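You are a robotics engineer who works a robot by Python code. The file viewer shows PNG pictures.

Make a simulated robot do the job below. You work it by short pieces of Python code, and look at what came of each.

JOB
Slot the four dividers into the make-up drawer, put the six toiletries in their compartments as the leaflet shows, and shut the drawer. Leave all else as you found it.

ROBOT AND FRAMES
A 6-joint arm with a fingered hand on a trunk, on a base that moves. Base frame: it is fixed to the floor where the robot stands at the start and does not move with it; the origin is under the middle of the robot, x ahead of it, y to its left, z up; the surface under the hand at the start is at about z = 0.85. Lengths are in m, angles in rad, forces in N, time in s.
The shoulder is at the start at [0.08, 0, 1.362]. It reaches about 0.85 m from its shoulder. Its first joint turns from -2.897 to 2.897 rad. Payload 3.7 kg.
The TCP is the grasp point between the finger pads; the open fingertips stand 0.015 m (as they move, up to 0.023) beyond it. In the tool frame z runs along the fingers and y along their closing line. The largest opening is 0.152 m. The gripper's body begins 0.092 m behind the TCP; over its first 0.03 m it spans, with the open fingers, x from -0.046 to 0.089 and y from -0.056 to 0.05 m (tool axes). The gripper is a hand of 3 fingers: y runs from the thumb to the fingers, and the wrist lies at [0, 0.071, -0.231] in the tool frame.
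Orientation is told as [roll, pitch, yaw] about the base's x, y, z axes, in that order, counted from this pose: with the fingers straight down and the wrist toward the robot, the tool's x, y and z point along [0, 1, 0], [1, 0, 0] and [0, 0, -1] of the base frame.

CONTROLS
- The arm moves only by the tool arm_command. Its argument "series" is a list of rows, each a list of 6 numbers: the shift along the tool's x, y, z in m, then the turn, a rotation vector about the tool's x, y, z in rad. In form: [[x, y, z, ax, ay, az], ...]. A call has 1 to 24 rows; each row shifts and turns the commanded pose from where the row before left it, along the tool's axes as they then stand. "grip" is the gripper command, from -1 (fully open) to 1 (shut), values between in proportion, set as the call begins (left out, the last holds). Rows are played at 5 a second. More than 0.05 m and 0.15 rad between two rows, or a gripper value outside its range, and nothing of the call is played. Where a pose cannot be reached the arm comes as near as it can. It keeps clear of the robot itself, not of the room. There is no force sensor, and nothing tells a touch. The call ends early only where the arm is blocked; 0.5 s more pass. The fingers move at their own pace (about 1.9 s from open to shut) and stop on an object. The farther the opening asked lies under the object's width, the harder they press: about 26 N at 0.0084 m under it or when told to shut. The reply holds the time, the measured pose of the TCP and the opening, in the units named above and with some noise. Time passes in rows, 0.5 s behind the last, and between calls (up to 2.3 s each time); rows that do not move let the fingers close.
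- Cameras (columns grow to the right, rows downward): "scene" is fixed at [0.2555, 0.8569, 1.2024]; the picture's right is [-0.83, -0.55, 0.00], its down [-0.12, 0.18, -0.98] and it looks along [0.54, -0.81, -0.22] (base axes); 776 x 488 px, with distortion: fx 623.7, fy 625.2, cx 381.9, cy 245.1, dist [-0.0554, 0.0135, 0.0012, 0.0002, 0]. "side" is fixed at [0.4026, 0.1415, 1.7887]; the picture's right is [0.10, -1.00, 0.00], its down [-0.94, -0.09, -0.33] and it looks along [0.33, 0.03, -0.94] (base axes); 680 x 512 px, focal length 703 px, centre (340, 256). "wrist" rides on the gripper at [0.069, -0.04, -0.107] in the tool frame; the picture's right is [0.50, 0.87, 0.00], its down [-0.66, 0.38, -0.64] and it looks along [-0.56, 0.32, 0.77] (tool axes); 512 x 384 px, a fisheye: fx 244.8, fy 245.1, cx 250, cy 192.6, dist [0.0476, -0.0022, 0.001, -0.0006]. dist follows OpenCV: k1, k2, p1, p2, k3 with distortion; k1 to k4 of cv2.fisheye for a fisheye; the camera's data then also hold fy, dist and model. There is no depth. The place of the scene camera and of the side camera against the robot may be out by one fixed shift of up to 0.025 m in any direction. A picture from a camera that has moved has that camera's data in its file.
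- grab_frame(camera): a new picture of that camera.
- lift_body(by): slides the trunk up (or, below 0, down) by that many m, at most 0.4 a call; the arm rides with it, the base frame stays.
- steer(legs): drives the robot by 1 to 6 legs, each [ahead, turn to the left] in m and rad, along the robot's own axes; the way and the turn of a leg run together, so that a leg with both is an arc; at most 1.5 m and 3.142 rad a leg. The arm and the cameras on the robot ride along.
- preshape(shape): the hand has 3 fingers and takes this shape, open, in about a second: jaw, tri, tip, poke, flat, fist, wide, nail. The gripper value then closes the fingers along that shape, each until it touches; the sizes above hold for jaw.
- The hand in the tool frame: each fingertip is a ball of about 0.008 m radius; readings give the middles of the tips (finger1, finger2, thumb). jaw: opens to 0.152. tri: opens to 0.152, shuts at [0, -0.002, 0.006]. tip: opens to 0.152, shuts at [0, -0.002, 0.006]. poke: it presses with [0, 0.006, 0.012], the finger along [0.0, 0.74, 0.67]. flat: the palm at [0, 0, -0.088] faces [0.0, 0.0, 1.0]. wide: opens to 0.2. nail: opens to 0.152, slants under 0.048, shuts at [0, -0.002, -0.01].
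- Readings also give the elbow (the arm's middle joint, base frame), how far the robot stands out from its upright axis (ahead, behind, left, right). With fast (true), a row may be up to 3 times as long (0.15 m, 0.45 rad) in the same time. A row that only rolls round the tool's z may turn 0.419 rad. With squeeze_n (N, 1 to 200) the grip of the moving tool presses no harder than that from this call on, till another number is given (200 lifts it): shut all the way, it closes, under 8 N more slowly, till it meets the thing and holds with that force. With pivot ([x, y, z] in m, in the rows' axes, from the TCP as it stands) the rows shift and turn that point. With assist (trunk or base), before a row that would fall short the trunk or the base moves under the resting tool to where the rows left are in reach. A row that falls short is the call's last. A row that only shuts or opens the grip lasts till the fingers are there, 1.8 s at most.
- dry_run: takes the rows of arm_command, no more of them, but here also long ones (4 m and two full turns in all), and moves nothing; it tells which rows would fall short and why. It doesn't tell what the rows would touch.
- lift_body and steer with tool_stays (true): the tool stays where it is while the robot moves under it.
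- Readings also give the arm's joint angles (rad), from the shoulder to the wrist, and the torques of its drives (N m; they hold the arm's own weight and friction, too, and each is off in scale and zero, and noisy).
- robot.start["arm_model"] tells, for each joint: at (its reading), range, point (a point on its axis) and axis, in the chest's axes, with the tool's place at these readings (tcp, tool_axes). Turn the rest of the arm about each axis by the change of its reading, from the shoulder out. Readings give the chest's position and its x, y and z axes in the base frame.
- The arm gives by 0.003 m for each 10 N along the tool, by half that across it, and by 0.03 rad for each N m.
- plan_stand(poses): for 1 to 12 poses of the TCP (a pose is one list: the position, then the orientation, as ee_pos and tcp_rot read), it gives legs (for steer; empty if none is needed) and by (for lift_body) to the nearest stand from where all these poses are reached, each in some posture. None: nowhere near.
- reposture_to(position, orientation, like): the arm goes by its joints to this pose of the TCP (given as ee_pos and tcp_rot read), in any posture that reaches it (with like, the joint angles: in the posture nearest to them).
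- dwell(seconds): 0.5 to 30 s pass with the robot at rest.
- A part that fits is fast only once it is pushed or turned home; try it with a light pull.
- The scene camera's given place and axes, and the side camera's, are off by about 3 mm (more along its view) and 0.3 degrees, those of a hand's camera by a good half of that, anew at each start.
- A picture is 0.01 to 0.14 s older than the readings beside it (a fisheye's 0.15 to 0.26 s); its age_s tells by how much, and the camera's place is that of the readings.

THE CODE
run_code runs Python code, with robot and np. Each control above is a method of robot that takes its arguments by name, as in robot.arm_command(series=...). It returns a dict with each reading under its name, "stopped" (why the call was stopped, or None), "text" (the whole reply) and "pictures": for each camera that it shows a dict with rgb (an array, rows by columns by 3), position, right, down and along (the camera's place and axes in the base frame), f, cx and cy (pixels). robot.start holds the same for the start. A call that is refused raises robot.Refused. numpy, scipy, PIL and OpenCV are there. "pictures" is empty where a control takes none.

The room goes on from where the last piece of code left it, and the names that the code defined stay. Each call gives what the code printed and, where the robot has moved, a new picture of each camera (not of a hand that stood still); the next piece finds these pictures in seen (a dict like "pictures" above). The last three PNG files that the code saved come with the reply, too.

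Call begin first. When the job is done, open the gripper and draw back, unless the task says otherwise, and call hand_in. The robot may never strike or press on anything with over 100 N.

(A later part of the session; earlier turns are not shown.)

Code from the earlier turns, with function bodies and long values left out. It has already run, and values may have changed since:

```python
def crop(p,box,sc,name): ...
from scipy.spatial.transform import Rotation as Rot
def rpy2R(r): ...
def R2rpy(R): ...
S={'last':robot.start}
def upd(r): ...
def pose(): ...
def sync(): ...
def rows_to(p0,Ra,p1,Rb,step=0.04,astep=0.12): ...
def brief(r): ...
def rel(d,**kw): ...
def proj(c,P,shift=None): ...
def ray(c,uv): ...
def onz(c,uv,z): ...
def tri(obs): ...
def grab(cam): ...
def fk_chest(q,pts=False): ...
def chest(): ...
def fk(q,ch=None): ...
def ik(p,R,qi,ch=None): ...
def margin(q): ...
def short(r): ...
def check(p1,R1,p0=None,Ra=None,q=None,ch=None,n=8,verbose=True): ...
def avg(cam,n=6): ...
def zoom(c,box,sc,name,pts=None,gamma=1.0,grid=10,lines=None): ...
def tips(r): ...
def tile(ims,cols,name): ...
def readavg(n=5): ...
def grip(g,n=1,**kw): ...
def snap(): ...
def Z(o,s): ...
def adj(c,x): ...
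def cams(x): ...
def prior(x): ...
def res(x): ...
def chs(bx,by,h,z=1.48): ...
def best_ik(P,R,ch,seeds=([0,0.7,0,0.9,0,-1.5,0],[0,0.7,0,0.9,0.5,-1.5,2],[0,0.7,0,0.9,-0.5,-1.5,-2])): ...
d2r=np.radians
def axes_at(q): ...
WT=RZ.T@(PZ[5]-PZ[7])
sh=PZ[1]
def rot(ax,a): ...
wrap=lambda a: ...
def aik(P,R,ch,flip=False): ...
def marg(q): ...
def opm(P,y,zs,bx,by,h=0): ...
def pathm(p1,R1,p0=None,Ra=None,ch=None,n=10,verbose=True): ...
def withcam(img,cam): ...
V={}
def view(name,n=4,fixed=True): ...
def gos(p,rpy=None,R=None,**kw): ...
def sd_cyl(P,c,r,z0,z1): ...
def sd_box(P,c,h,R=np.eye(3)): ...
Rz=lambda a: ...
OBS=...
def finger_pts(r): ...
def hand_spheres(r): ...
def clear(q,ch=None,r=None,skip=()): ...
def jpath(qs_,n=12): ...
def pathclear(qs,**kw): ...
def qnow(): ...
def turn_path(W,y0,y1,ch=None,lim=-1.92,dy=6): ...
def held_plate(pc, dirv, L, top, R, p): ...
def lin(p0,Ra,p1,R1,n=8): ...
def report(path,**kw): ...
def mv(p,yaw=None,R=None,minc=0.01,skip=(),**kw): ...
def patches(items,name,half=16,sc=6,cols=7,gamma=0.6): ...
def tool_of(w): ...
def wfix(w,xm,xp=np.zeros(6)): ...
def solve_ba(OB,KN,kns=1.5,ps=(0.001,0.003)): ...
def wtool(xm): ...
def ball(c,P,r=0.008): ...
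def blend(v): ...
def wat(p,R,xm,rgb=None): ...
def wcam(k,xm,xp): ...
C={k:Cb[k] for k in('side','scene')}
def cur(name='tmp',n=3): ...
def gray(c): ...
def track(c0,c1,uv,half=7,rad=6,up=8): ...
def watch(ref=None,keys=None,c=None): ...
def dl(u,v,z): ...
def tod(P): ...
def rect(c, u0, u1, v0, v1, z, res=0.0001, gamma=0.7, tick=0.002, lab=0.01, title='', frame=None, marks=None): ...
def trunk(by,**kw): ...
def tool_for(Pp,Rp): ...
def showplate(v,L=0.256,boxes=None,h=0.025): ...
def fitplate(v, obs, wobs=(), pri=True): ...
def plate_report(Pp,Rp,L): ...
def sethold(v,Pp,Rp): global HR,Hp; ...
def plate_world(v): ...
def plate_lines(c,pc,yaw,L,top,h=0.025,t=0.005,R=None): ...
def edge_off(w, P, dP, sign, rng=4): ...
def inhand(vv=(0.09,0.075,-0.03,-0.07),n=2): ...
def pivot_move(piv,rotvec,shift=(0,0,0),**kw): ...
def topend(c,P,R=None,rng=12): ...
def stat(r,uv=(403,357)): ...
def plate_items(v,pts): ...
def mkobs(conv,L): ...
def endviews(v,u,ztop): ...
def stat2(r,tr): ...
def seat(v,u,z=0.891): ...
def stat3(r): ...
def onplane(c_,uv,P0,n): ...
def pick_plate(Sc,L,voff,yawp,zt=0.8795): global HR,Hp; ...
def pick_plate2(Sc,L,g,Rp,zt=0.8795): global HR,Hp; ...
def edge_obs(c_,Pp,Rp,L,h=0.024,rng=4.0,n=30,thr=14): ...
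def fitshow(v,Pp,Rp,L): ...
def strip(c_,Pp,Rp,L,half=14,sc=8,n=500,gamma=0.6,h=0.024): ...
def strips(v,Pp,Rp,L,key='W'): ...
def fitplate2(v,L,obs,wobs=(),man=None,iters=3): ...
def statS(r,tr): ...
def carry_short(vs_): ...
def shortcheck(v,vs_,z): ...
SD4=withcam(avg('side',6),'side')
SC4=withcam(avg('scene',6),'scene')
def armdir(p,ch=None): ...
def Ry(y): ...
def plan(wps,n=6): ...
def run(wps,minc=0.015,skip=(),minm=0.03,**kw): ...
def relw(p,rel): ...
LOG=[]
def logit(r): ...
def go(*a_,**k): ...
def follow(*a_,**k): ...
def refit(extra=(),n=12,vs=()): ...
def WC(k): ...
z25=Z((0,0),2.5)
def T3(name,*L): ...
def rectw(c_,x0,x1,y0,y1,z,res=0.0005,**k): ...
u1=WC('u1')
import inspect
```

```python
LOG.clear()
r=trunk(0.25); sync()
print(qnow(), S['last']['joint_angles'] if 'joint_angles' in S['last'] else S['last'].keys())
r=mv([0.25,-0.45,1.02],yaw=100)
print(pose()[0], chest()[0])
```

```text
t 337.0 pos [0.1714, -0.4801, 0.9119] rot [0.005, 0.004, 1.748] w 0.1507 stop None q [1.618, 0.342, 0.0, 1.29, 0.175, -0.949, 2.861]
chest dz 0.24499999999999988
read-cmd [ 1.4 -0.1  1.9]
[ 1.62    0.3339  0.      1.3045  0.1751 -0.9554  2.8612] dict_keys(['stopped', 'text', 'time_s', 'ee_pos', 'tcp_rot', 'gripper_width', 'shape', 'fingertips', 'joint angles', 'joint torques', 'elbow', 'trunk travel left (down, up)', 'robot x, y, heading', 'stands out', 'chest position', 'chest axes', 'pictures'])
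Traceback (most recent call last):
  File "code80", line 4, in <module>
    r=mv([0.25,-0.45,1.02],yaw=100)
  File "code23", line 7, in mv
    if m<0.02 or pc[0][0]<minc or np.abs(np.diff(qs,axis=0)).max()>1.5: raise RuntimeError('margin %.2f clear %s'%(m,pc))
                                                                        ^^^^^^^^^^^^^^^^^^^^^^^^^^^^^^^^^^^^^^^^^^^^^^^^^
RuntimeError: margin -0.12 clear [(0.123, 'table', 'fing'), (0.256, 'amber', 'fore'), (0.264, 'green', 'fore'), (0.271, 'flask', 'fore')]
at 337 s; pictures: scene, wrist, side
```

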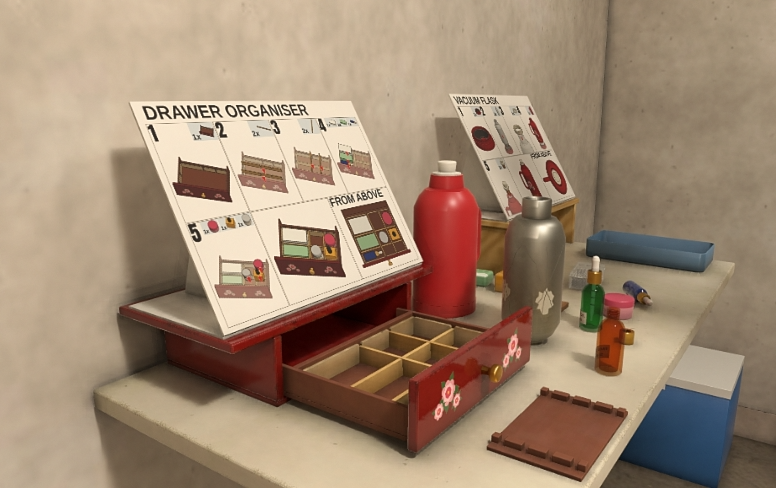

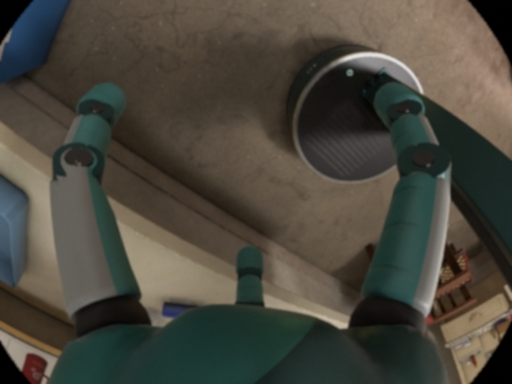

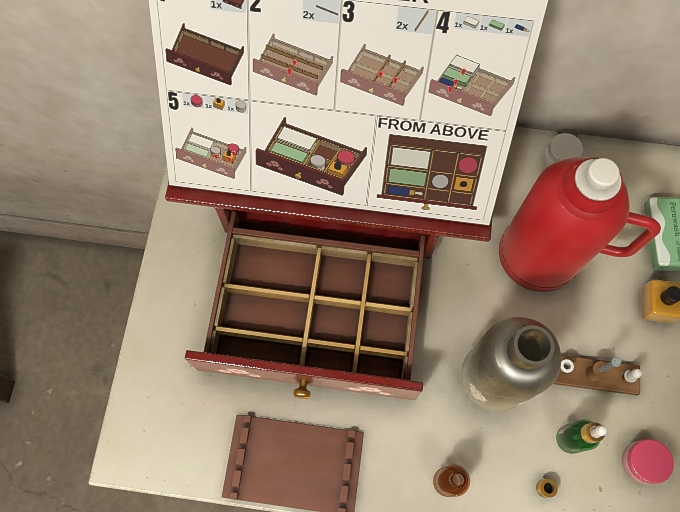

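```python
print(chest()[0], S['last']['trunk travel left (down, up)'])
def feas(p,yaws,ch=None,r=0.05,skip=()):
    ch=ch or chest()
    for y in yaws:
        q=aik(p,Ry(y),ch)
        if q is None: print(y,None);continue
        print('yaw %.1f rel %.0f'%(y,(y-armdir(p,ch)+180)%360-180),'marg %.2f'%marg(q),q.round(2),clear(q,ch=ch,r=r,skip=skip)[:3] if marg(q)>0 else '')
for z in (0.88,1.0,1.1):
    print('box',z);feas([0.585,-0.418,z],[-172.5,-112.5,127.5],skip=('table',))
for z in (0.915,1.0,1.1):
    print('BL',z);feas(dl(0.025,0.067,z),[-122.4,-62.4,117.6,177.6],skip=('table',))
for z in (0.87,1.0,1.1):
    print('soap',z);feas([0.798,-0.285,z],[-145,155,95,-85],r=0.045,skip=('table',))
```

```text
[ 0.1008 -0.0011  1.4705] [-0.834, 0.006]
box 0.88
-172.5 None
-112.5 None
127.5 None
box 1.0
yaw -172.5 rel -127 marg 0.14 [ 0.9   0.86  0.    0.69  0.63 -1.21  1.98] [(0.09, 'stand', 'fing'), (0.092, 'leaf2', 'fing'), (0.138, 'board', 'fing')]
-112.5 None
yaw 127.5 rel 173 marg 0.02 [ 0.78  0.7   0.    1.   -0.1  -1.01 -2.99] [(0.108, 'stand', 'fing'), (0.11, 'leaf2', 'fing'), (0.13, 'board', 'fing')]
box 1.1
yaw -172.5 rel -127 marg 0.32 [ 0.9   0.87  0.    1.04  0.59 -1.52  2.19] [(0.141, 'leaf2', 'fing'), (0.15, 'stand', 'fing'), (0.201, 'board', 'fing')]
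-112.5 None
yaw 127.5 rel 173 marg -0.02 [ 0.78  0.76  0.    1.27 -0.09 -1.33 -3.02] 
BL 0.915
yaw -122.4 rel -150 marg 0.08 [-0.41  0.76  0.    0.56  0.54 -0.78  2.26] [(0.001, 'leaf', 'cam'), (0.029, 'cab', 'fing'), (0.055, 'front', 'fing')]
-62.4 None
117.6 None
yaw 177.6 rel 150 marg 0.08 [-0.55  0.76  0.    0.56 -0.54 -0.78 -2.27] [(-0.003, 'cab', 'fing'), (0.003, 'leaf', 'fing'), (0.086, 'front', 'fing')]
BL 1.0
yaw -122.4 rel -150 marg 0.33 [-0.41  0.67  0.    1.05  0.41 -1.15  2.49] [(0.043, 'leaf', 'cam'), (0.049, 'cab', 'fing'), (0.085, 'front', 'fing')]
-62.4 None
117.6 None
yaw 177.6 rel 150 marg 0.33 [-0.55  0.67  0.    1.05 -0.4  -1.15 -2.49] [(0.032, 'cab', 'fing'), (0.034, 'leaf', 'fing'), (0.107, 'front', 'fing')]
BL 1.1
yaw -122.4 rel -150 marg 0.39 [-0.41  0.74  0.    1.31  0.37 -1.45  2.62] [(0.093, 'leaf', 'cam'), (0.133, 'cab', 'fing'), (0.162, 'wall', 'cam')]
yaw -62.4 rel -90 marg 0.19 [-0.36  0.99  0.    0.78  0.71 -1.8   1.6 ] [(0.084, 'leaf', 'fing'), (0.127, 'cab', 'fing'), (0.176, 'front', 'fing')]
yaw 117.6 rel 90 marg 0.19 [-0.61  0.99  0.    0.78 -0.72 -1.8  -1.61] [(0.106, 'leaf', 'fing'), (0.133, 'cab', 'fing'), (0.163, 'front', 'fing')]
yaw 177.6 rel 150 marg 0.38 [-0.55  0.74  0.    1.31 -0.37 -1.45 -2.62] [(0.084, 'leaf', 'fing'), (0.127, 'cab', 'fing'), (0.176, 'front', 'fing')]
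soap 0.87
-145 None
155 None
95 None
-85 None
soap 1.0
-145 None
155 None
95 None
-85 None
soap 1.1
-145 None
155 None
95 None
-85 None
at 337 s; pictures: none, as the robot has not moved
```

```python
def scan(p,Rs,bases,zs=np.arange(1.30,1.48,0.02),r=0.05,skip=('table',),up=0.08):
    for bs in bases:
        for lab,R in Rs:
            o=[]
            for z in zs:
                ch=chs(bs[0],bs[1],bs[2],z);q=aik(p,R,ch);q2=aik(np.array(p)+[0,0,up],R,ch)
                m=min(marg(q),marg(q2))
                if m>0.03: o.append((round(z,2),round(m,2),clear(q,ch=ch,r=r,skip=skip)[0]))
            if o:
                best=max(o,key=lambda t:t[1]);print(bs,lab,'z',o[0][0],'-',o[-1][0],'best',best)
Ys=lambda ys:[(y,Ry(y)) for y in ys]
bases=[(0.1,0,0),(0.18,0,0),(0.26,0,0),(0.2,-0.15,0),(0.2,-0.3,0)]
print('box');scan([0.585,-0.418,0.882],Ys([-172.5,-112.5,127.5,-52.5,67.5]),bases)
print('BL');scan(dl(0.025,0.067,0.915),Ys([-122.4,-62.4,117.6,177.6]),bases)
print('soap');scan([0.798,-0.285,0.874],Ys([-145,155,95,-85]),bases,r=0.042)
print('ML');scan(dl(-0.03,0.067,0.91),Ys([-122.4,-62.4,117.6,177.6]),bases,r=0.042)
```

```text
box
(0.1, 0, 0) -172.5 z 1.3 - 1.36 best (np.float64(1.3), np.float64(0.25), (0.068, 'stand', 'cam'))
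(0.1, 0, 0) 67.5 z 1.3 - 1.34 best (np.float64(1.3), np.float64(0.17), (0.074, 'stand', 'fing'))
(0.18, 0, 0) -172.5 z 1.3 - 1.44 best (np.float64(1.36), np.float64(0.34), (0.068, 'stand', 'cam'))
(0.18, 0, 0) 67.5 z 1.3 - 1.44 best (np.float64(1.36), np.float64(0.33), (0.07, 'flask', 'fore'))
(0.26, 0, 0) -172.5 z 1.3 - 1.46 best (np.float64(1.42), np.float64(0.34), (0.068, 'stand', 'cam'))
(0.26, 0, 0) 67.5 z 1.3 - 1.46 best (np.float64(1.4), np.float64(0.41), (0.037, 'flask', 'fore'))
(0.2, -0.15, 0) -172.5 z 1.32 - 1.46 best (np.float64(1.46), np.float64(0.49), (0.068, 'stand', 'cam'))
(0.2, -0.15, 0) 127.5 z 1.36 - 1.46 best (np.float64(1.46), np.float64(0.09), (0.091, 'stand', 'palm'))
(0.2, -0.15, 0) 67.5 z 1.38 - 1.46 best (np.float64(1.46), np.float64(0.29), (0.074, 'stand', 'fing'))
(0.2, -0.3, 0) -172.5 z 1.32 - 1.46 best (np.float64(1.46), np.float64(0.43), (0.068, 'stand', 'cam'))
(0.2, -0.3, 0) 127.5 z 1.32 - 1.46 best (np.float64(1.46), np.float64(0.48), (0.091, 'stand', 'palm'))
BL
(0.1, 0, 0) -122.4 z 1.3 - 1.46 best (np.float64(1.36), np.float64(0.37), (0.001, 'leaf', 'cam'))
(0.1, 0, 0) -62.4 z 1.3 - 1.34 best (np.float64(1.32), np.float64(0.1), (-0.003, 'cab', 'fing'))
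(0.1, 0, 0) 117.6 z 1.3 - 1.34 best (np.float64(1.32), np.float64(0.1), (0.029, 'cab', 'fing'))
(0.1, 0, 0) 177.6 z 1.3 - 1.46 best (np.float64(1.36), np.float64(0.37), (-0.003, 'cab', 'fing'))
(0.18, 0, 0) -122.4 z 1.3 - 1.46 best (np.float64(1.46), np.float64(0.36), (0.001, 'leaf', 'cam'))
(0.18, 0, 0) -62.4 z 1.38 - 1.46 best (np.float64(1.46), np.float64(0.19), (-0.003, 'cab', 'fing'))
(0.18, 0, 0) 117.6 z 1.42 - 1.46 best (np.float64(1.46), np.float64(0.13), (0.029, 'cab', 'fing'))
(0.18, 0, 0) 177.6 z 1.3 - 1.46 best (np.float64(1.42), np.float64(0.46), (-0.003, 'cab', 'fing'))
(0.26, 0, 0) -122.4 z 1.3 - 1.46 best (np.float64(1.46), np.float64(0.24), (0.001, 'leaf', 'cam'))
(0.26, 0, 0) -62.4 z 1.42 - 1.46 best (np.float64(1.46), np.float64(0.15), (-0.003, 'cab', 'fing'))
(0.26, 0, 0) 177.6 z 1.32 - 1.46 best (np.float64(1.46), np.float64(0.49), (-0.003, 'cab', 'fing'))
(0.2, -0.15, 0) -122.4 z 1.3 - 1.46 best (np.float64(1.46), np.float64(0.13), (0.001, 'leaf', 'cam'))
(0.2, -0.15, 0) -62.4 z 1.3 - 1.38 best (np.float64(1.3), np.float64(0.21), (-0.003, 'cab', 'fing'))
(0.2, -0.15, 0) 177.6 z 1.3 - 1.42 best (np.float64(1.3), np.float64(0.35), (-0.003, 'cab', 'fing'))
soap
(0.26, 0, 0) -145 z 1.3 - 1.4 best (np.float64(1.34), np.float64(0.29), (-0.001, 'flask', 'fore'))
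(0.26, 0, 0) 95 z 1.3 - 1.44 best (np.float64(1.32), np.float64(0.35), (-0.066, 'flask', 'fore'))
(0.2, -0.15, 0) -145 z 1.3 - 1.44 best (np.float64(1.34), np.float64(0.38), (0.021, 'stand', 'fing'))
(0.2, -0.15, 0) 155 z 1.32 - 1.46 best (np.float64(1.46), np.float64(0.1), (-0.002, 'stand', 'cam'))
(0.2, -0.15, 0) 95 z 1.3 - 1.4 best (np.float64(1.34), np.float64(0.27), (-0.003, 'thermos', 'fore'))
(0.2, -0.3, 0) -145 z 1.3 - 1.46 best (np.float64(1.36), np.float64(0.44), (0.021, 'stand', 'fing'))
(0.2, -0.3, 0) 155 z 1.3 - 1.46 best (np.float64(1.4), np.float64(0.37), (-0.002, 'stand', 'cam'))
(0.2, -0.3, 0) 95 z 1.32 - 1.4 best (np.float64(1.38), np.float64(0.17), (0.002, 'thermos', 'wr'))
(0.2, -0.3, 0) -85 z 1.34 - 1.38 best (np.float64(1.38), np.float64(0.12), (-0.026, 'leaf2', 'wr'))
ML
(0.1, 0, 0) -122.4 z 1.3 - 1.46 best (np.float64(1.44), np.float64(0.38), (0.004, 'front', 'fing'))
(0.1, 0, 0) -62.4 z 1.36 - 1.44 best (np.float64(1.42), np.float64(0.17), (0.033, 'front', 'fing'))
(0.1, 0, 0) 117.6 z 1.38 - 1.42 best (np.float64(1.42), np.float64(0.12), (0.004, 'front', 'fing'))
(0.1, 0, 0) 177.6 z 1.3 - 1.46 best (np.float64(1.4), np.float64(0.43), (0.033, 'front', 'fing'))
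(0.18, 0, 0) -122.4 z 1.3 - 1.46 best (np.float64(1.46), np.float64(0.28), (0.004, 'front', 'fing'))
(0.18, 0, 0) -62.4 z 1.4 - 1.46 best (np.float64(1.46), np.float64(0.18), (0.033, 'front', 'fing'))
(0.18, 0, 0) 117.6 z 1.46 - 1.46 best (np.float64(1.46), np.float64(0.04), (0.004, 'front', 'fing'))
(0.18, 0, 0) 177.6 z 1.3 - 1.46 best (np.float64(1.46), np.float64(0.5), (0.033, 'front', 'fing'))
(0.26, 0, 0) -122.4 z 1.32 - 1.46 best (np.float64(1.46), np.float64(0.15), (0.004, 'front', 'fing'))
(0.26, 0, 0) -62.4 z 1.42 - 1.46 best (np.float64(1.46), np.float64(0.15), (0.033, 'front', 'fing'))
(0.26, 0, 0) 177.6 z 1.34 - 1.46 best (np.float64(1.46), np.float64(0.42), (0.033, 'front', 'fing'))
(0.2, -0.15, 0) -62.4 z 1.3 - 1.44 best (np.float64(1.38), np.float64(0.28), (0.033, 'front', 'fing'))
(0.2, -0.15, 0) 177.6 z 1.3 - 1.46 best (np.float64(1.36), np.float64(0.36), (0.033, 'front', 'fing'))
at 337 s; pictures: none, as the robot has not moved
```

```python
print(sh, S['last']['stands out'], S['last']['robot x, y, heading'])
print([ (j['range']) for j in robot.start['arm_model']['joints']] if 'joints' in robot.start['arm_model'] else robot.start['arm_model'])
s_=chest()[0]+sh
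def rowsfor(wps):
    rows=[];p0,Ra=S['cp'],S['cR']
    for p,R in wps:
        rows.append(list(np.r_[Ra.T@(np.array(p)-p0),Rot.from_matrix(Ra.T@R).as_rotvec()]));p0,Ra=np.array(p),R
    return rows
wps=[]
for ang in range(-95,-150,-8):
    p=s_+0.48*np.array([np.cos(d2r(ang)),np.sin(d2r(ang)),0]);p[2]=0.93;wps.append((p,Ry(ang-140)))
print(robot.dry_run(series=rowsfor(wps))['text'])
```

```text
[ 0.0799 -0.0002  0.0001] [0.268, 0.268, 0.304, 0.574] [0.1013, 0.0006, -0.004]
{'at': [-0.60895, 1.3535, 0.0, 0.03997, 0.40945, -1.96542, 0.65589], 'range': [[-2.86234, 2.86234], [-1.15192, 2.16421], [0.0, 0.0], [0.03491, 2.56563], [-2.86234, 2.86234], [-2.00713, 0.95993], [-3.00197, 3.00197]], 'point': [[0.0799, -0.0002, 0.0983], [0.0799, -0.0002, 0.0001], [0.162, 0.057, -0.022], [0.3595, 0.1948, -0.0393], [0.4221, 0.2384, -0.0886], [0.5658, 0.3386, -0.1199], [0.5207, 0.3385, -0.1735]], 'axis': [[0.0, 0.0001, -1.0], [0.5719, -0.8203, -0.0001], [0.0, 0.0, 0.0], [0.5719, -0.8203, -0.0001], [0.8074, 0.563, -0.1763], [0.467, -0.7926, -0.392], [-0.6432, -0.0003, -0.7657]], 'slides': [False, False, False, False, False, False, False], 'tcp': [0.4949, 0.3385, -0.3505], 'tool_axes': [[-0.0001, 1.0, -0.0003], [1.0, 0.0001, -0.0005], [-0.0005, -0.0003, -1.0]]}
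would fall short: row 5, 6, 7 (row 5: the arm would meet the robot's body; short by 0.018 m and 0.035 rad; no clear posture reaches the last pose from here; it does with the base -0.2 m ahead and 0.0 to the left; with assist the robot looks for a place from which the rows are in reach)
fingertips at the last pose, as now bent (base frame): [[-0.264, -0.233, 0.924], [-0.122, -0.266, 0.924], [-0.222, -0.372, 0.924]]
at 337 s; pictures: scene, wrist, side
```

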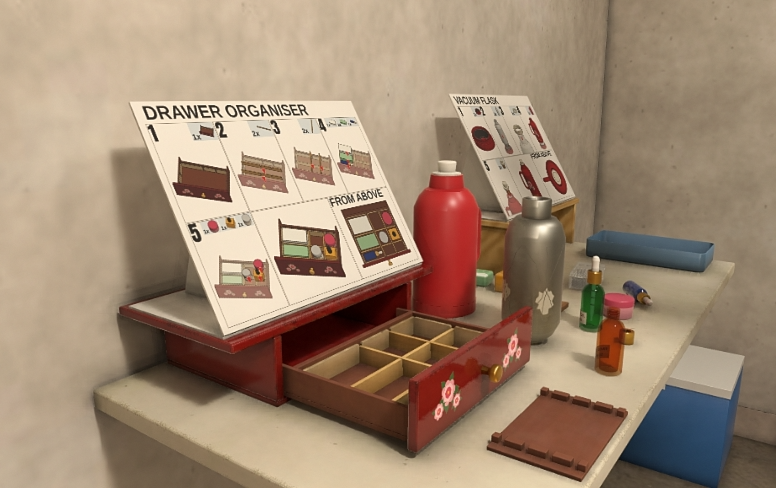

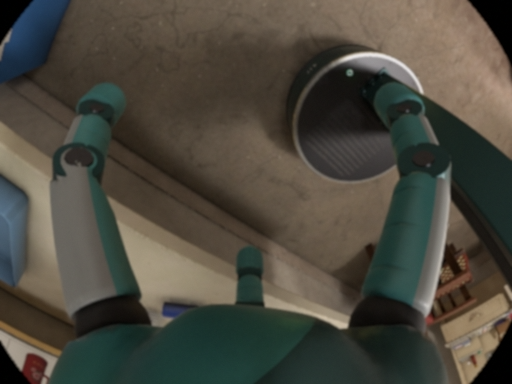

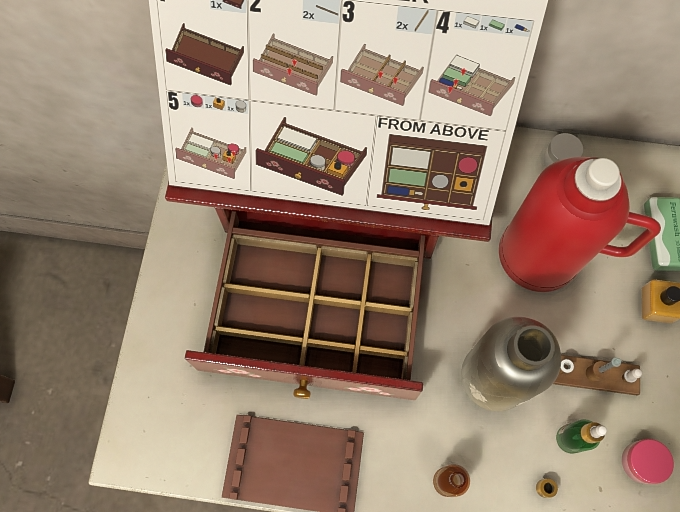

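```python
print(robot.start['stands out'], robot.start['chest position'], robot.start['ee_pos'])
for k in list(V.keys())[-6:]: print(k,V[k]['r']['stands out'],V[k]['r']['ee_pos'],V[k]['r']['robot x, y, heading'])
def scan2(p,R,xs,ys,zs=np.arange(1.28,1.48,0.03),r=0.05,skip=('table',),up=0.08,minc=0.0):
    R=Ry(R) if np.isscalar(R) else R
    print('  y:  '+' '.join('%9.2f'%y for y in ys))
    for x in xs:
        row=[]
        for y in ys:
            best=(0,0)
            for z in zs:
                ch=chs(x-0.08,y,0,z);q=aik(p,R,ch);q2=aik(np.array(p)+[0,0,up],R,ch);m=min(marg(q),marg(q2))
                if m>best[0]:
                    cl=[c_ for c_ in clear(q,ch=ch,r=r,skip=skip) if c_[2] in('fore','upper')]
                    if not cl or cl[0][0]>0.03: best=(m,z)
            row.append('%.2f@%.2f'%best if best[0]>0.03 else '    -    ')
        print('%.2f  '%x+' '.join(row))
xs=[0.15,0.2,0.25,0.3]
print('box 127.5');scan2([0.585,-0.418,0.882],127.5,xs,np.arange(-0.55,-0.05,0.07))
print('BL 117.6');scan2(dl(0.025,0.067,0.915),117.6,xs,np.arange(-0.05,0.4,0.07))
print('soap -145');scan2([0.798,-0.285,0.874],-145,xs,np.arange(-0.55,-0.05,0.07))
print('ML -62.4');scan2(dl(-0.03,0.067,0.91),-62.4,xs,np.arange(-0.4,0.1,0.07))
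```

```text
[0.628, 0.268, 0.434, 0.304] [0.0005, -0.0003, 1.3612] [0.4956, 0.3375, 1.0109]
d1 [0.616, 0.268, 0.304, 0.304] [0.6213, 0.1265, 0.9794] [0.1013, 0.0006, -0.004]
s1 [0.522, 0.268, 0.304, 0.375] [0.5266, -0.2723, 1.1357] [0.1013, 0.0006, -0.004]
s2 [0.491, 0.268, 0.304, 0.52] [0.4968, -0.4219, 1.0573] [0.1013, 0.0006, -0.004]
s3 [0.588, 0.268, 0.304, 0.491] [0.5965, -0.382, 1.0972] [0.1013, 0.0006, -0.004]
u1 [0.268, 0.268, 0.304, 0.552] [0.2201, -0.4501, 1.0014] [0.1013, 0.0006, -0.004]
u2 [0.268, 0.268, 0.304, 0.574] [0.1703, -0.4813, 0.6626] [0.1013, 0.0006, -0.004]
box 127.5
  y:      -0.55     -0.48     -0.41     -0.34     -0.27     -0.20     -0.13     -0.06
0.15  0.33@1.46 0.41@1.46 0.45@1.46 0.50@1.43 0.49@1.43 0.37@1.46 0.26@1.46 0.15@1.43
0.20  0.29@1.46 0.36@1.46 0.45@1.46 0.55@1.46 0.48@1.46 0.33@1.46 0.19@1.46 0.08@1.46
0.25  0.20@1.46 0.29@1.46 0.41@1.46 0.52@1.46 0.43@1.46 0.25@1.46 0.10@1.46     -    
0.30  0.12@1.46 0.24@1.46 0.38@1.46 0.44@1.46 0.37@1.46 0.17@1.46     -         -    
BL 117.6
  y:      -0.05      0.02      0.09      0.16      0.23      0.30      0.37
0.15      -     0.09@1.28 0.18@1.34 0.24@1.37 0.29@1.40 0.32@1.37 0.37@1.37
0.20  0.04@1.28 0.11@1.37 0.22@1.43 0.27@1.46 0.34@1.46 0.37@1.46 0.42@1.43
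0.25  0.06@1.40 0.15@1.46 0.18@1.46 0.22@1.46 0.28@1.46 0.36@1.46 0.45@1.46
0.30  0.09@1.46 0.06@1.46 0.07@1.46 0.13@1.46 0.21@1.46 0.30@1.46 0.40@1.46
soap -145
  y:      -0.55     -0.48     -0.41     -0.34     -0.27     -0.20     -0.13     -0.06
0.15      -         -         -         -         -         -         -         -    
0.20      -     0.17@1.28 0.25@1.28 0.28@1.28 0.27@1.28 0.21@1.28 0.07@1.28     -    
0.25  0.06@1.37 0.17@1.37 0.29@1.37 0.38@1.34 0.42@1.31 0.37@1.31 0.33@1.28 0.20@1.28
0.30      -     0.18@1.46 0.29@1.43 0.40@1.40 0.48@1.37 0.44@1.37 0.36@1.34 0.29@1.34
ML -62.4
  y:      -0.40     -0.33     -0.26     -0.19     -0.12     -0.05      0.02      0.09
0.15      -         -         -         -         -     0.15@1.31 0.10@1.37 0.11@1.43
0.20      -         -         -         -     0.20@1.31 0.20@1.40 0.18@1.46 0.08@1.46
0.25      -         -         -     0.09@1.34 0.24@1.37 0.25@1.46 0.15@1.46     -    
0.30      -         -         -     0.16@1.40 0.32@1.43 0.26@1.46 0.12@1.46     -
at 337 s; pictures: none, as the robot has not moved
```

```python
p=np.array([0.13,-0.52,1.03])
run([(p,150)])
R=rot([1,0,0],d2r(25))@Ry(150)
print(R[:,2])
run([(p+[0,0.06,0.0],R)])
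w=grab('wrist');zoom(w,(0,0,512,384),2,'z1.png',gamma=0.7,grid=0)
```

```text
margin 0.34 jump 0.17 [(0.148, 'table', 'fing'), (0.293, 'amber', 'fore'), (0.298, 'green', 'fore'), (0.31, 'flask', 'fore')]
t 339.2 pos [0.1298, -0.5226, 1.0298] rot [-0.002, 0.002, 2.614] w 0.1507 stop None q [1.794, 0.661, 0.0, 1.183, 0.665, -1.595, 1.977]
[ 0.      0.4226 -0.9063]
margin 0.20 jump 0.08 [(0.21, 'table', 'fing'), (0.373, 'green', 'fore'), (0.387, 'flask', 'upper'), (0.393, 'amber', 'fore')]
t 340.3 pos [0.1298, -0.4614, 1.0303] rot [-0.392, -0.213, 2.656] w 0.1507 stop None q [1.778, 0.826, 0.0, 0.834, 0.588, -1.798, 2.121]
at 340 s; pictures: scene, wrist, side, z1.png
```

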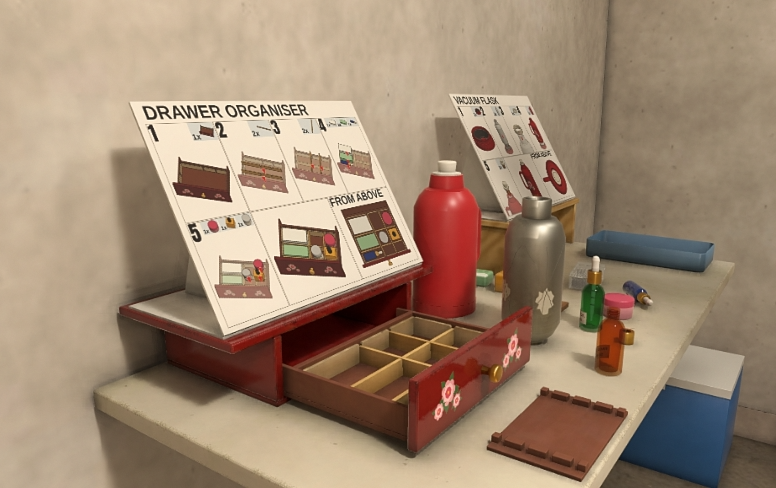

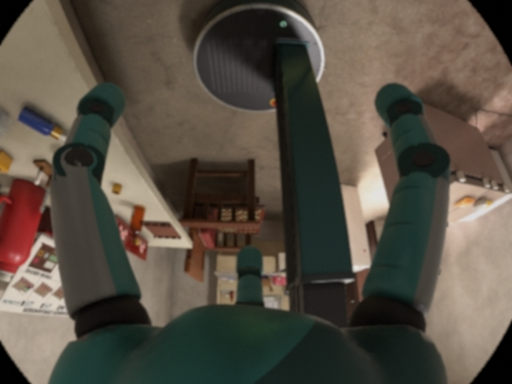

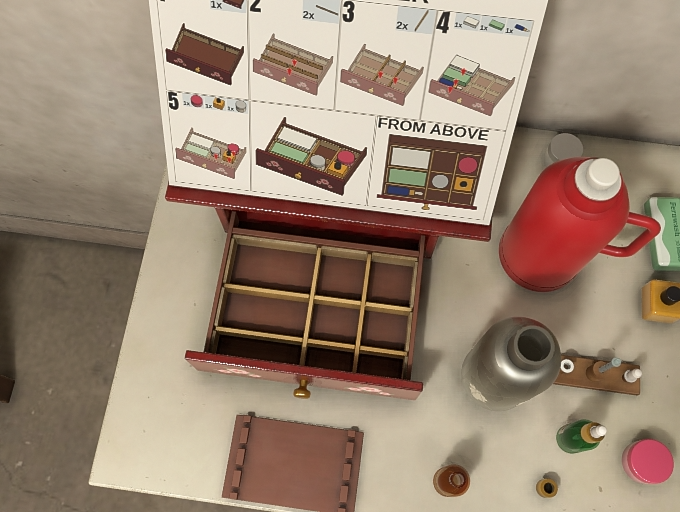

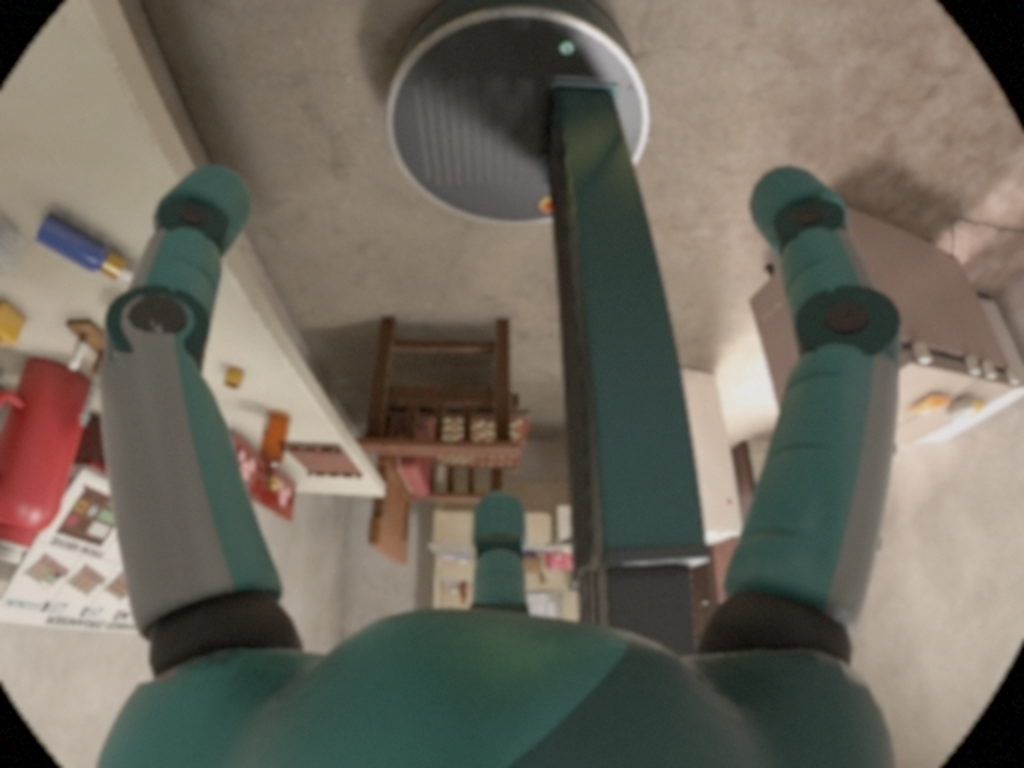

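```python
p=np.array([0.2,-0.42,1.13])
run([(p,160)])
Wp=np.array([0.18,-0.47,1.36])
tp=turn_path(Wp,160,160+230)
print([ (round(t[3]), t[0].round(2).tolist(), t[2].round(1).tolist()) for t in tp[::4]])
report(tp)
```

```text
margin -0.06 jump 0.20 [(0.216, 'table', 'fing'), (0.321, 'green', 'fore'), (0.332, 'amber', 'fore'), (0.336, 'flask', 'fore')]
Traceback (most recent call last):
  File "code86", line 2, in <module>
    run([(p,160)])
    ~~~^^^^^^^^^^^
  File "code73", line 12, in run
    if m<minm or pc[0][0]<minc or np.abs(np.diff(qs,axis=0)).max()>1.5: raise RuntimeError('refused by my check')
                                                                        ^^^^^^^^^^^^^^^^^^^^^^^^^^^^^^^^^^^^^^^^^
RuntimeError: refused by my check
at 340 s; pictures: none, as the robot has not moved
```

```python
p=np.array([0.13,-0.52,1.06]);Wp=p+Ry(150)@WT;print(Wp)
tp=turn_path(Wp,150,150+250)
print([ (round(t[3]), t[0].round(2).tolist(), t[2].round(1).tolist()) for t in tp[::4]])
report(plan([(p,150)]));report(tp)
```

```text
[ 0.0687 -0.4846  1.2906]
[(0, [0.13, -0.52, 1.06], [1.8, 0.7, 0.0, 1.3, 0.7, -1.7, 2.0]), (2, [0.14, -0.5, 1.06], [1.8, 0.7, 0.0, 1.3, 0.7, -1.9, 1.7]), (22, [0.12, -0.55, 1.06], [1.8, 0.7, 0.0, 1.3, 0.6, -1.9, 1.1]), (36, [0.09, -0.58, 1.07], [1.8, 0.7, 0.0, 1.3, 0.4, -1.9, 0.6]), (42, [0.06, -0.59, 1.07], [1.8, 0.7, 0.0, 1.3, 0.1, -1.9, 0.2]), (41, [0.03, -0.58, 1.07], [1.8, 0.7, 0.0, 1.3, -0.2, -1.9, -0.3]), (33, [0.01, -0.55, 1.07], [1.8, 0.7, 0.0, 1.3, -0.4, -1.9, -0.7]), (18, [-0.0, -0.51, 1.06], [1.8, 0.7, 0.0, 1.3, -0.7, -1.9, -1.3]), (0, [0.0, -0.47, 1.06], [1.8, 0.7, 0.0, 1.3, -0.7, -1.9, -1.8]), (0, [-0.0, -0.5, 1.06], [1.8, 0.7, 0.0, 1.3, -0.6, -1.6, -2.1]), (0, [0.01, -0.52, 1.06], [1.8, 0.7, 0.0, 1.3, -0.5, -1.4, -2.4])]
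margin 0.20 jump 0.08 [(0.215, 'table', 'fing'), (0.372, 'green', 'fore'), (0.386, 'flask', 'upper'), (0.392, 'amber', 'fore')]
margin 0.09 jump 0.15 [(0.234, 'table', 'fing'), (0.372, 'green', 'fore'), (0.386, 'flask', 'upper'), (0.392, 'amber', 'fore')]
at 340 s; pictures: none, as the robot has not moved
```

```python
run([(p,150)]);follow(tp)
def steer(legs,**kw):
    r=upd(robot.steer(legs=legs,**kw));brief(r);print('base',r['robot x, y, heading'],'chest',r['chest position'],r['stands out']);sync();LOG.clear();return r
r=steer([[0.1,0]])
r=steer([[0,-np.pi/2-r['robot x, y, heading'][2]]],tool_stays=True)
print(r['text'][:400])
```

```text
margin 0.20 jump 0.08 [(0.215, 'table', 'fing'), (0.372, 'green', 'fore'), (0.386, 'flask', 'upper'), (0.392, 'amber', 'fore')]
t 341.7 pos [0.1296, -0.5208, 1.0611] rot [-0.003, -0.001, 2.613] w 0.1507 stop None q [1.794, 0.684, 0.0, 1.265, 0.665, -1.679, 2.042]
t 353.4 pos [0.0151, -0.5309, 1.0589] rot [0.002, -0.004, 0.7] w 0.1507 stop None q [1.796, 0.682, 0.0, 1.257, -0.403, -1.372, -2.536]
t 355.2 pos [0.1125, -0.5319, 1.0599] rot [0.0, -0.005, 0.701] w 0.1507 stop None q [1.796, 0.682, 0.0, 1.26, -0.403, -1.374, -2.534]
base [0.1998, 0.001, -0.002] chest [0.1977, -0.0003, 1.4709] [0.268, 0.268, 0.304, 0.599]
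t 368.3 pos [0.1133, -0.5311, 1.0587] rot [0.001, -0.008, 0.699] w 0.1507 stop None q [0.08, 0.421, 0.0, 1.74, -0.473, -1.63, -2.506]
base [0.1976, -0.0004, -1.571] chest [0.1993, 0.0006, 1.4708] [0.598, 0.268, 0.304, 0.304]
time_s: 368.3
ee_pos: [0.1133, -0.5311, 1.0587]
tcp_rot: [0.001, -0.008, 0.699]
gripper_width: 0.1507
shape: jaw
fingertips: [[0.073, 0.0413, 0.0062], [-0.0734, 0.0421, 0.006], [-0.0004, -0.0836, 0.006]]
joint angles: [0.08, 0.421, 0.0, 1.74, -0.473, -1.63, -2.506]
joint torques: [-3.05, 10.99, 0.29, 6.13, -0.32, 0.21, 0.07]
elbow: [0.1817, -0.2509, 1.1738]
trunk travel left (down, up): [-0.831, 0
at 368 s; pictures: scene, wrist, side
```

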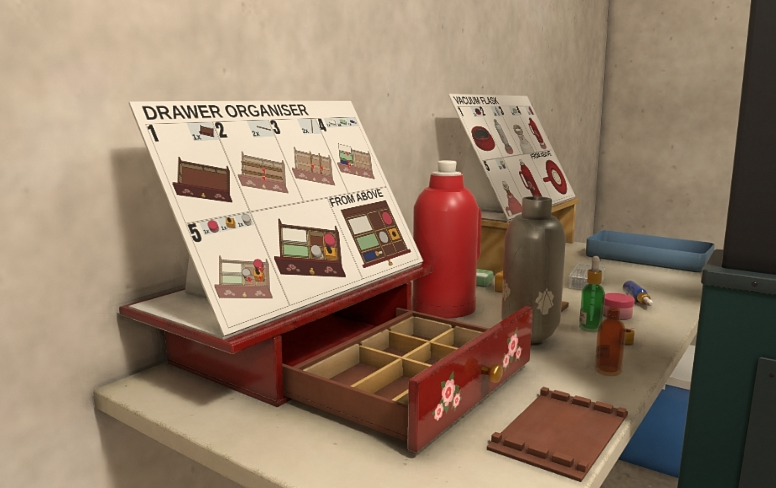

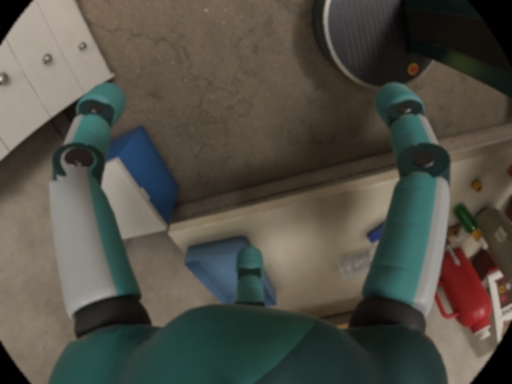

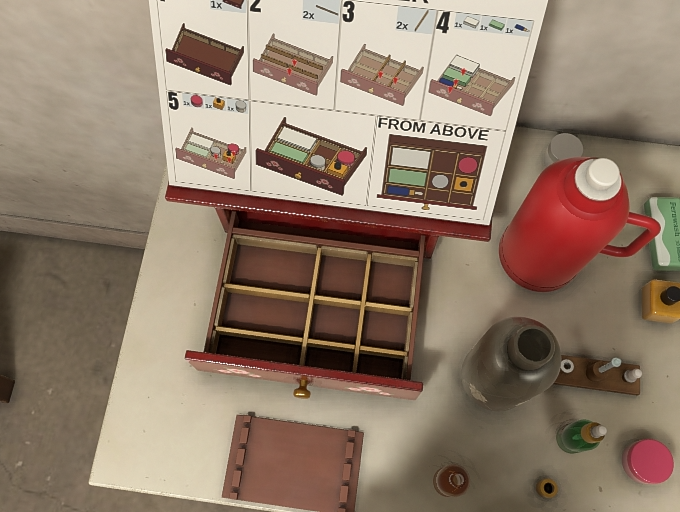

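```python
p=np.array([0.42,-0.42,1.06]);run([relw(p,140)])
r=steer([[0.26,0]])
run([relw([0.52,-0.55,1.04],140),([0.585,-0.418,1.0],127.5)])
v=cur();b1=v
zoom(v['W'],(0,0,512,384),2,'z1.png',gamma=0.8,grid=0)
```

```text
margin 0.28 jump 0.14 [(0.19, 'board', 'fing'), (0.195, 'table', 'fing'), (0.198, 'green', 'fore'), (0.207, 'flask', 'fore')]
t 370.7 pos [0.4207, -0.4199, 1.0604] rot [-0.001, -0.001, 1.442] w 0.1507 stop None q [-0.709, 0.286, 0.0, 1.965, -0.504, -1.721, -2.517]
t 373.2 pos [0.4205, -0.6792, 1.0611] rot [-0.003, -0.001, 1.44] w 0.1507 stop None q [-0.705, 0.286, 0.0, 1.965, -0.503, -1.721, -2.517]
base [0.2009, -0.2598, -1.566] chest [0.1983, -0.2574, 1.471] [0.514, 0.268, 0.312, 0.304]
margin 0.29 jump 0.07 [(0.088, 'stand', 'fing'), (0.09, 'leaf2', 'fing'), (0.103, 'board', 'fing'), (0.135, 'table', 'fing')]
t 375.6 pos [0.5851, -0.4185, 0.9996] rot [0.0, -0.005, 2.224] w 0.1507 stop None q [-1.499, 0.182, 0.0, 1.866, -0.499, -1.546, -2.412]
pose [ 0.5849 -0.418   1.    ] [-0.0009 -0.0023  2.2244] read-cmd [ 0.  -0.5 -0.4] [ 4.   3.  -1.3]
at 376 s; pictures: scene, wrist, side, z1.png
```

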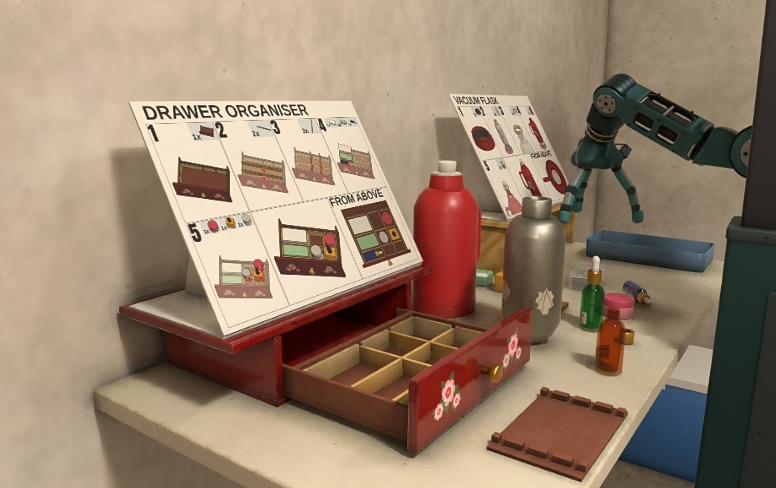

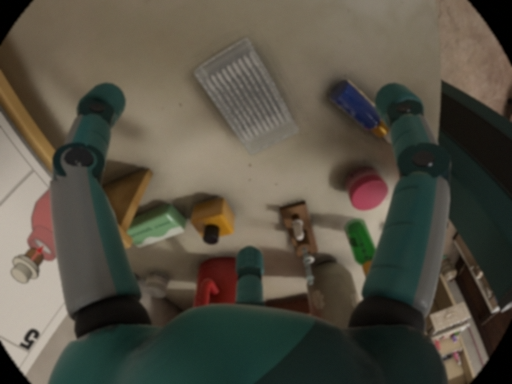

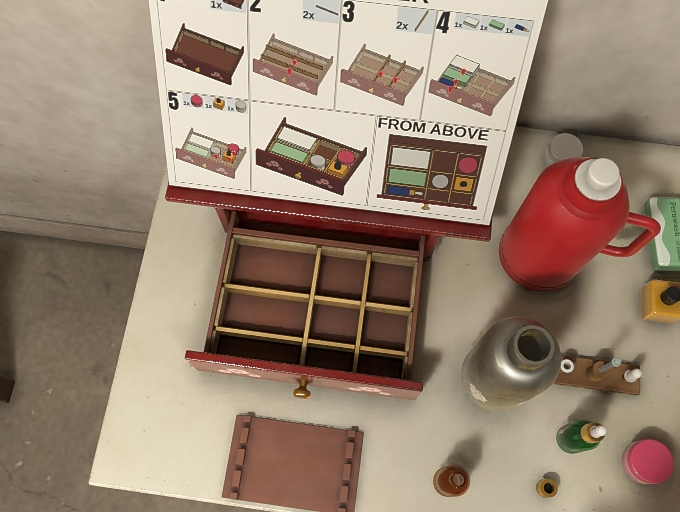

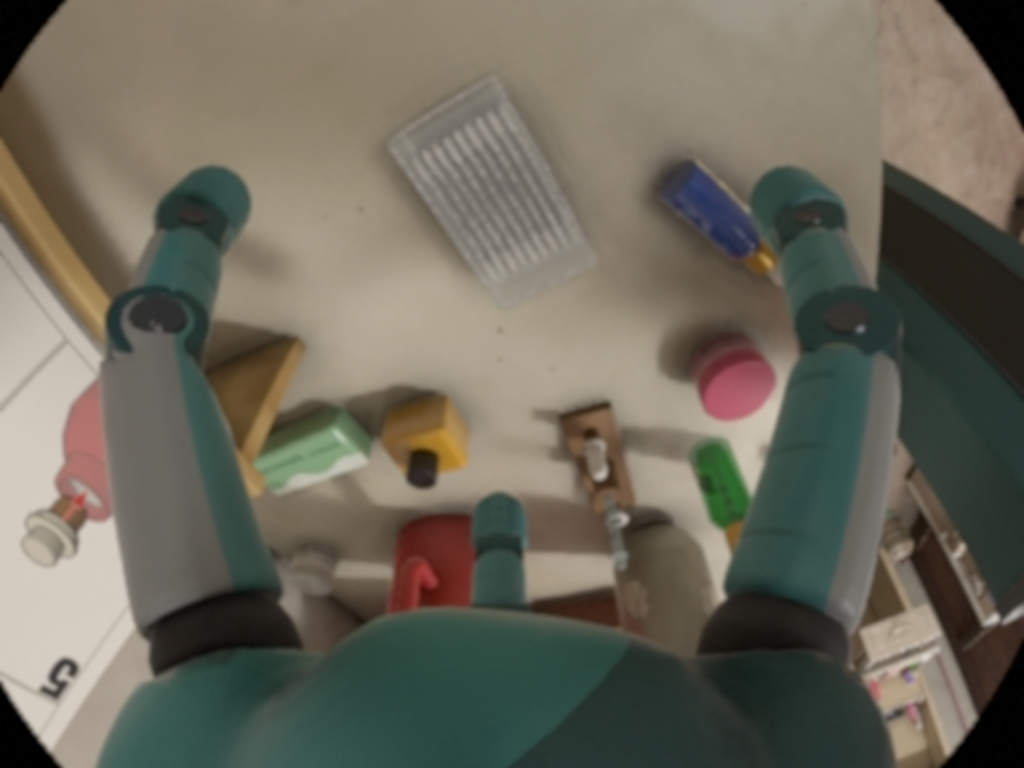

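```python
run([([0.58,-0.55,0.99],127.5),([0.58,-0.55,0.92],127.5)])
b2=cur(n=5)
run([([0.58,-0.55,0.94],127.5),([0.595,-0.40,0.94],127.5)],skip=())
b3=cur(n=5)
refit()
def boxlines(cx,cy,yaw,L,Wd,z0,z1):
    R=Rz(yaw);P=lambda i,j,z:np.array([cx,cy,z])+R@[i*L/2,j*Wd/2,0]
    E=[]
    cs=[(-1,-1),(1,-1),(1,1),(-1,1)]
    for k in range(4):
        for z in (z0,z1): E.append((P(*cs[k],z),P(*cs[(k+1)%4],z)))
        E.append((P(*cs[k],z0),P(*cs[k],z1)))
    return E
def edges(c_,E): return [proj(c_,np.linspace(p,q,8)) for p,q in E]
def around(c_,P,half,sc,**k):
    uv=proj(c_,P)[0];x0=int(round(uv[0]))-half;y0=int(round(uv[1]))-half
    return zoom(c_,(x0,y0,x0+2*half,y0+2*half),sc,None,**k),(x0,y0)
ims=[];
for vv in (b1,b2,b3):
    im,o=around(vv['W'],[0.585,-0.418,0.865],90,4,gamma=1.2);ims.append(im);print(o)
tile(ims[:2],2,'z1.png');tile(ims[2:],1,'z2.png')
```

```text
margin 0.31 jump 0.06 [(0.055, 'table', 'fing'), (0.083, 'leaf2', 'fing'), (0.083, 'stand', 'fing'), (0.121, 'board', 'fing')]
t 377.7 pos [0.5819, -0.5505, 0.9208] rot [-0.001, -0.007, 2.224] w 0.1507 stop None q [-1.136, 0.223, 0.0, 1.497, -0.337, -1.114, -2.602]
pose [ 0.5799 -0.55    0.9203] [-0.0013 -0.0025  2.2243] read-cmd [0.  0.1 0. ] [ 5.8  0.7 -2.3]
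margin 0.38 jump 0.07 [(0.059, 'table', 'fing'), (0.068, 'board', 'fing'), (0.074, 'stand', 'fing'), (0.075, 'leaf2', 'fing')]
t 379.8 pos [0.5964, -0.3994, 0.9399] rot [-0.001, -0.003, 2.223] w 0.1507 stop None q [-1.555, 0.168, 0.0, 1.651, -0.539, -1.374, -2.251]
pose [ 0.5955 -0.3998  0.9398] [-0.0013 -0.0029  2.2245] read-cmd [1.6 0.4 0. ] [ 5.8  0.7 -2.3]
frame corr [ 1.3 -0.1  0.2  3.9  2.4 -1.3] n 3 rms 0.58
(159, 5)
(203, 146)
(163, 3)
at 380 s; pictures: scene, wrist, side, z1.png, z2.png
```

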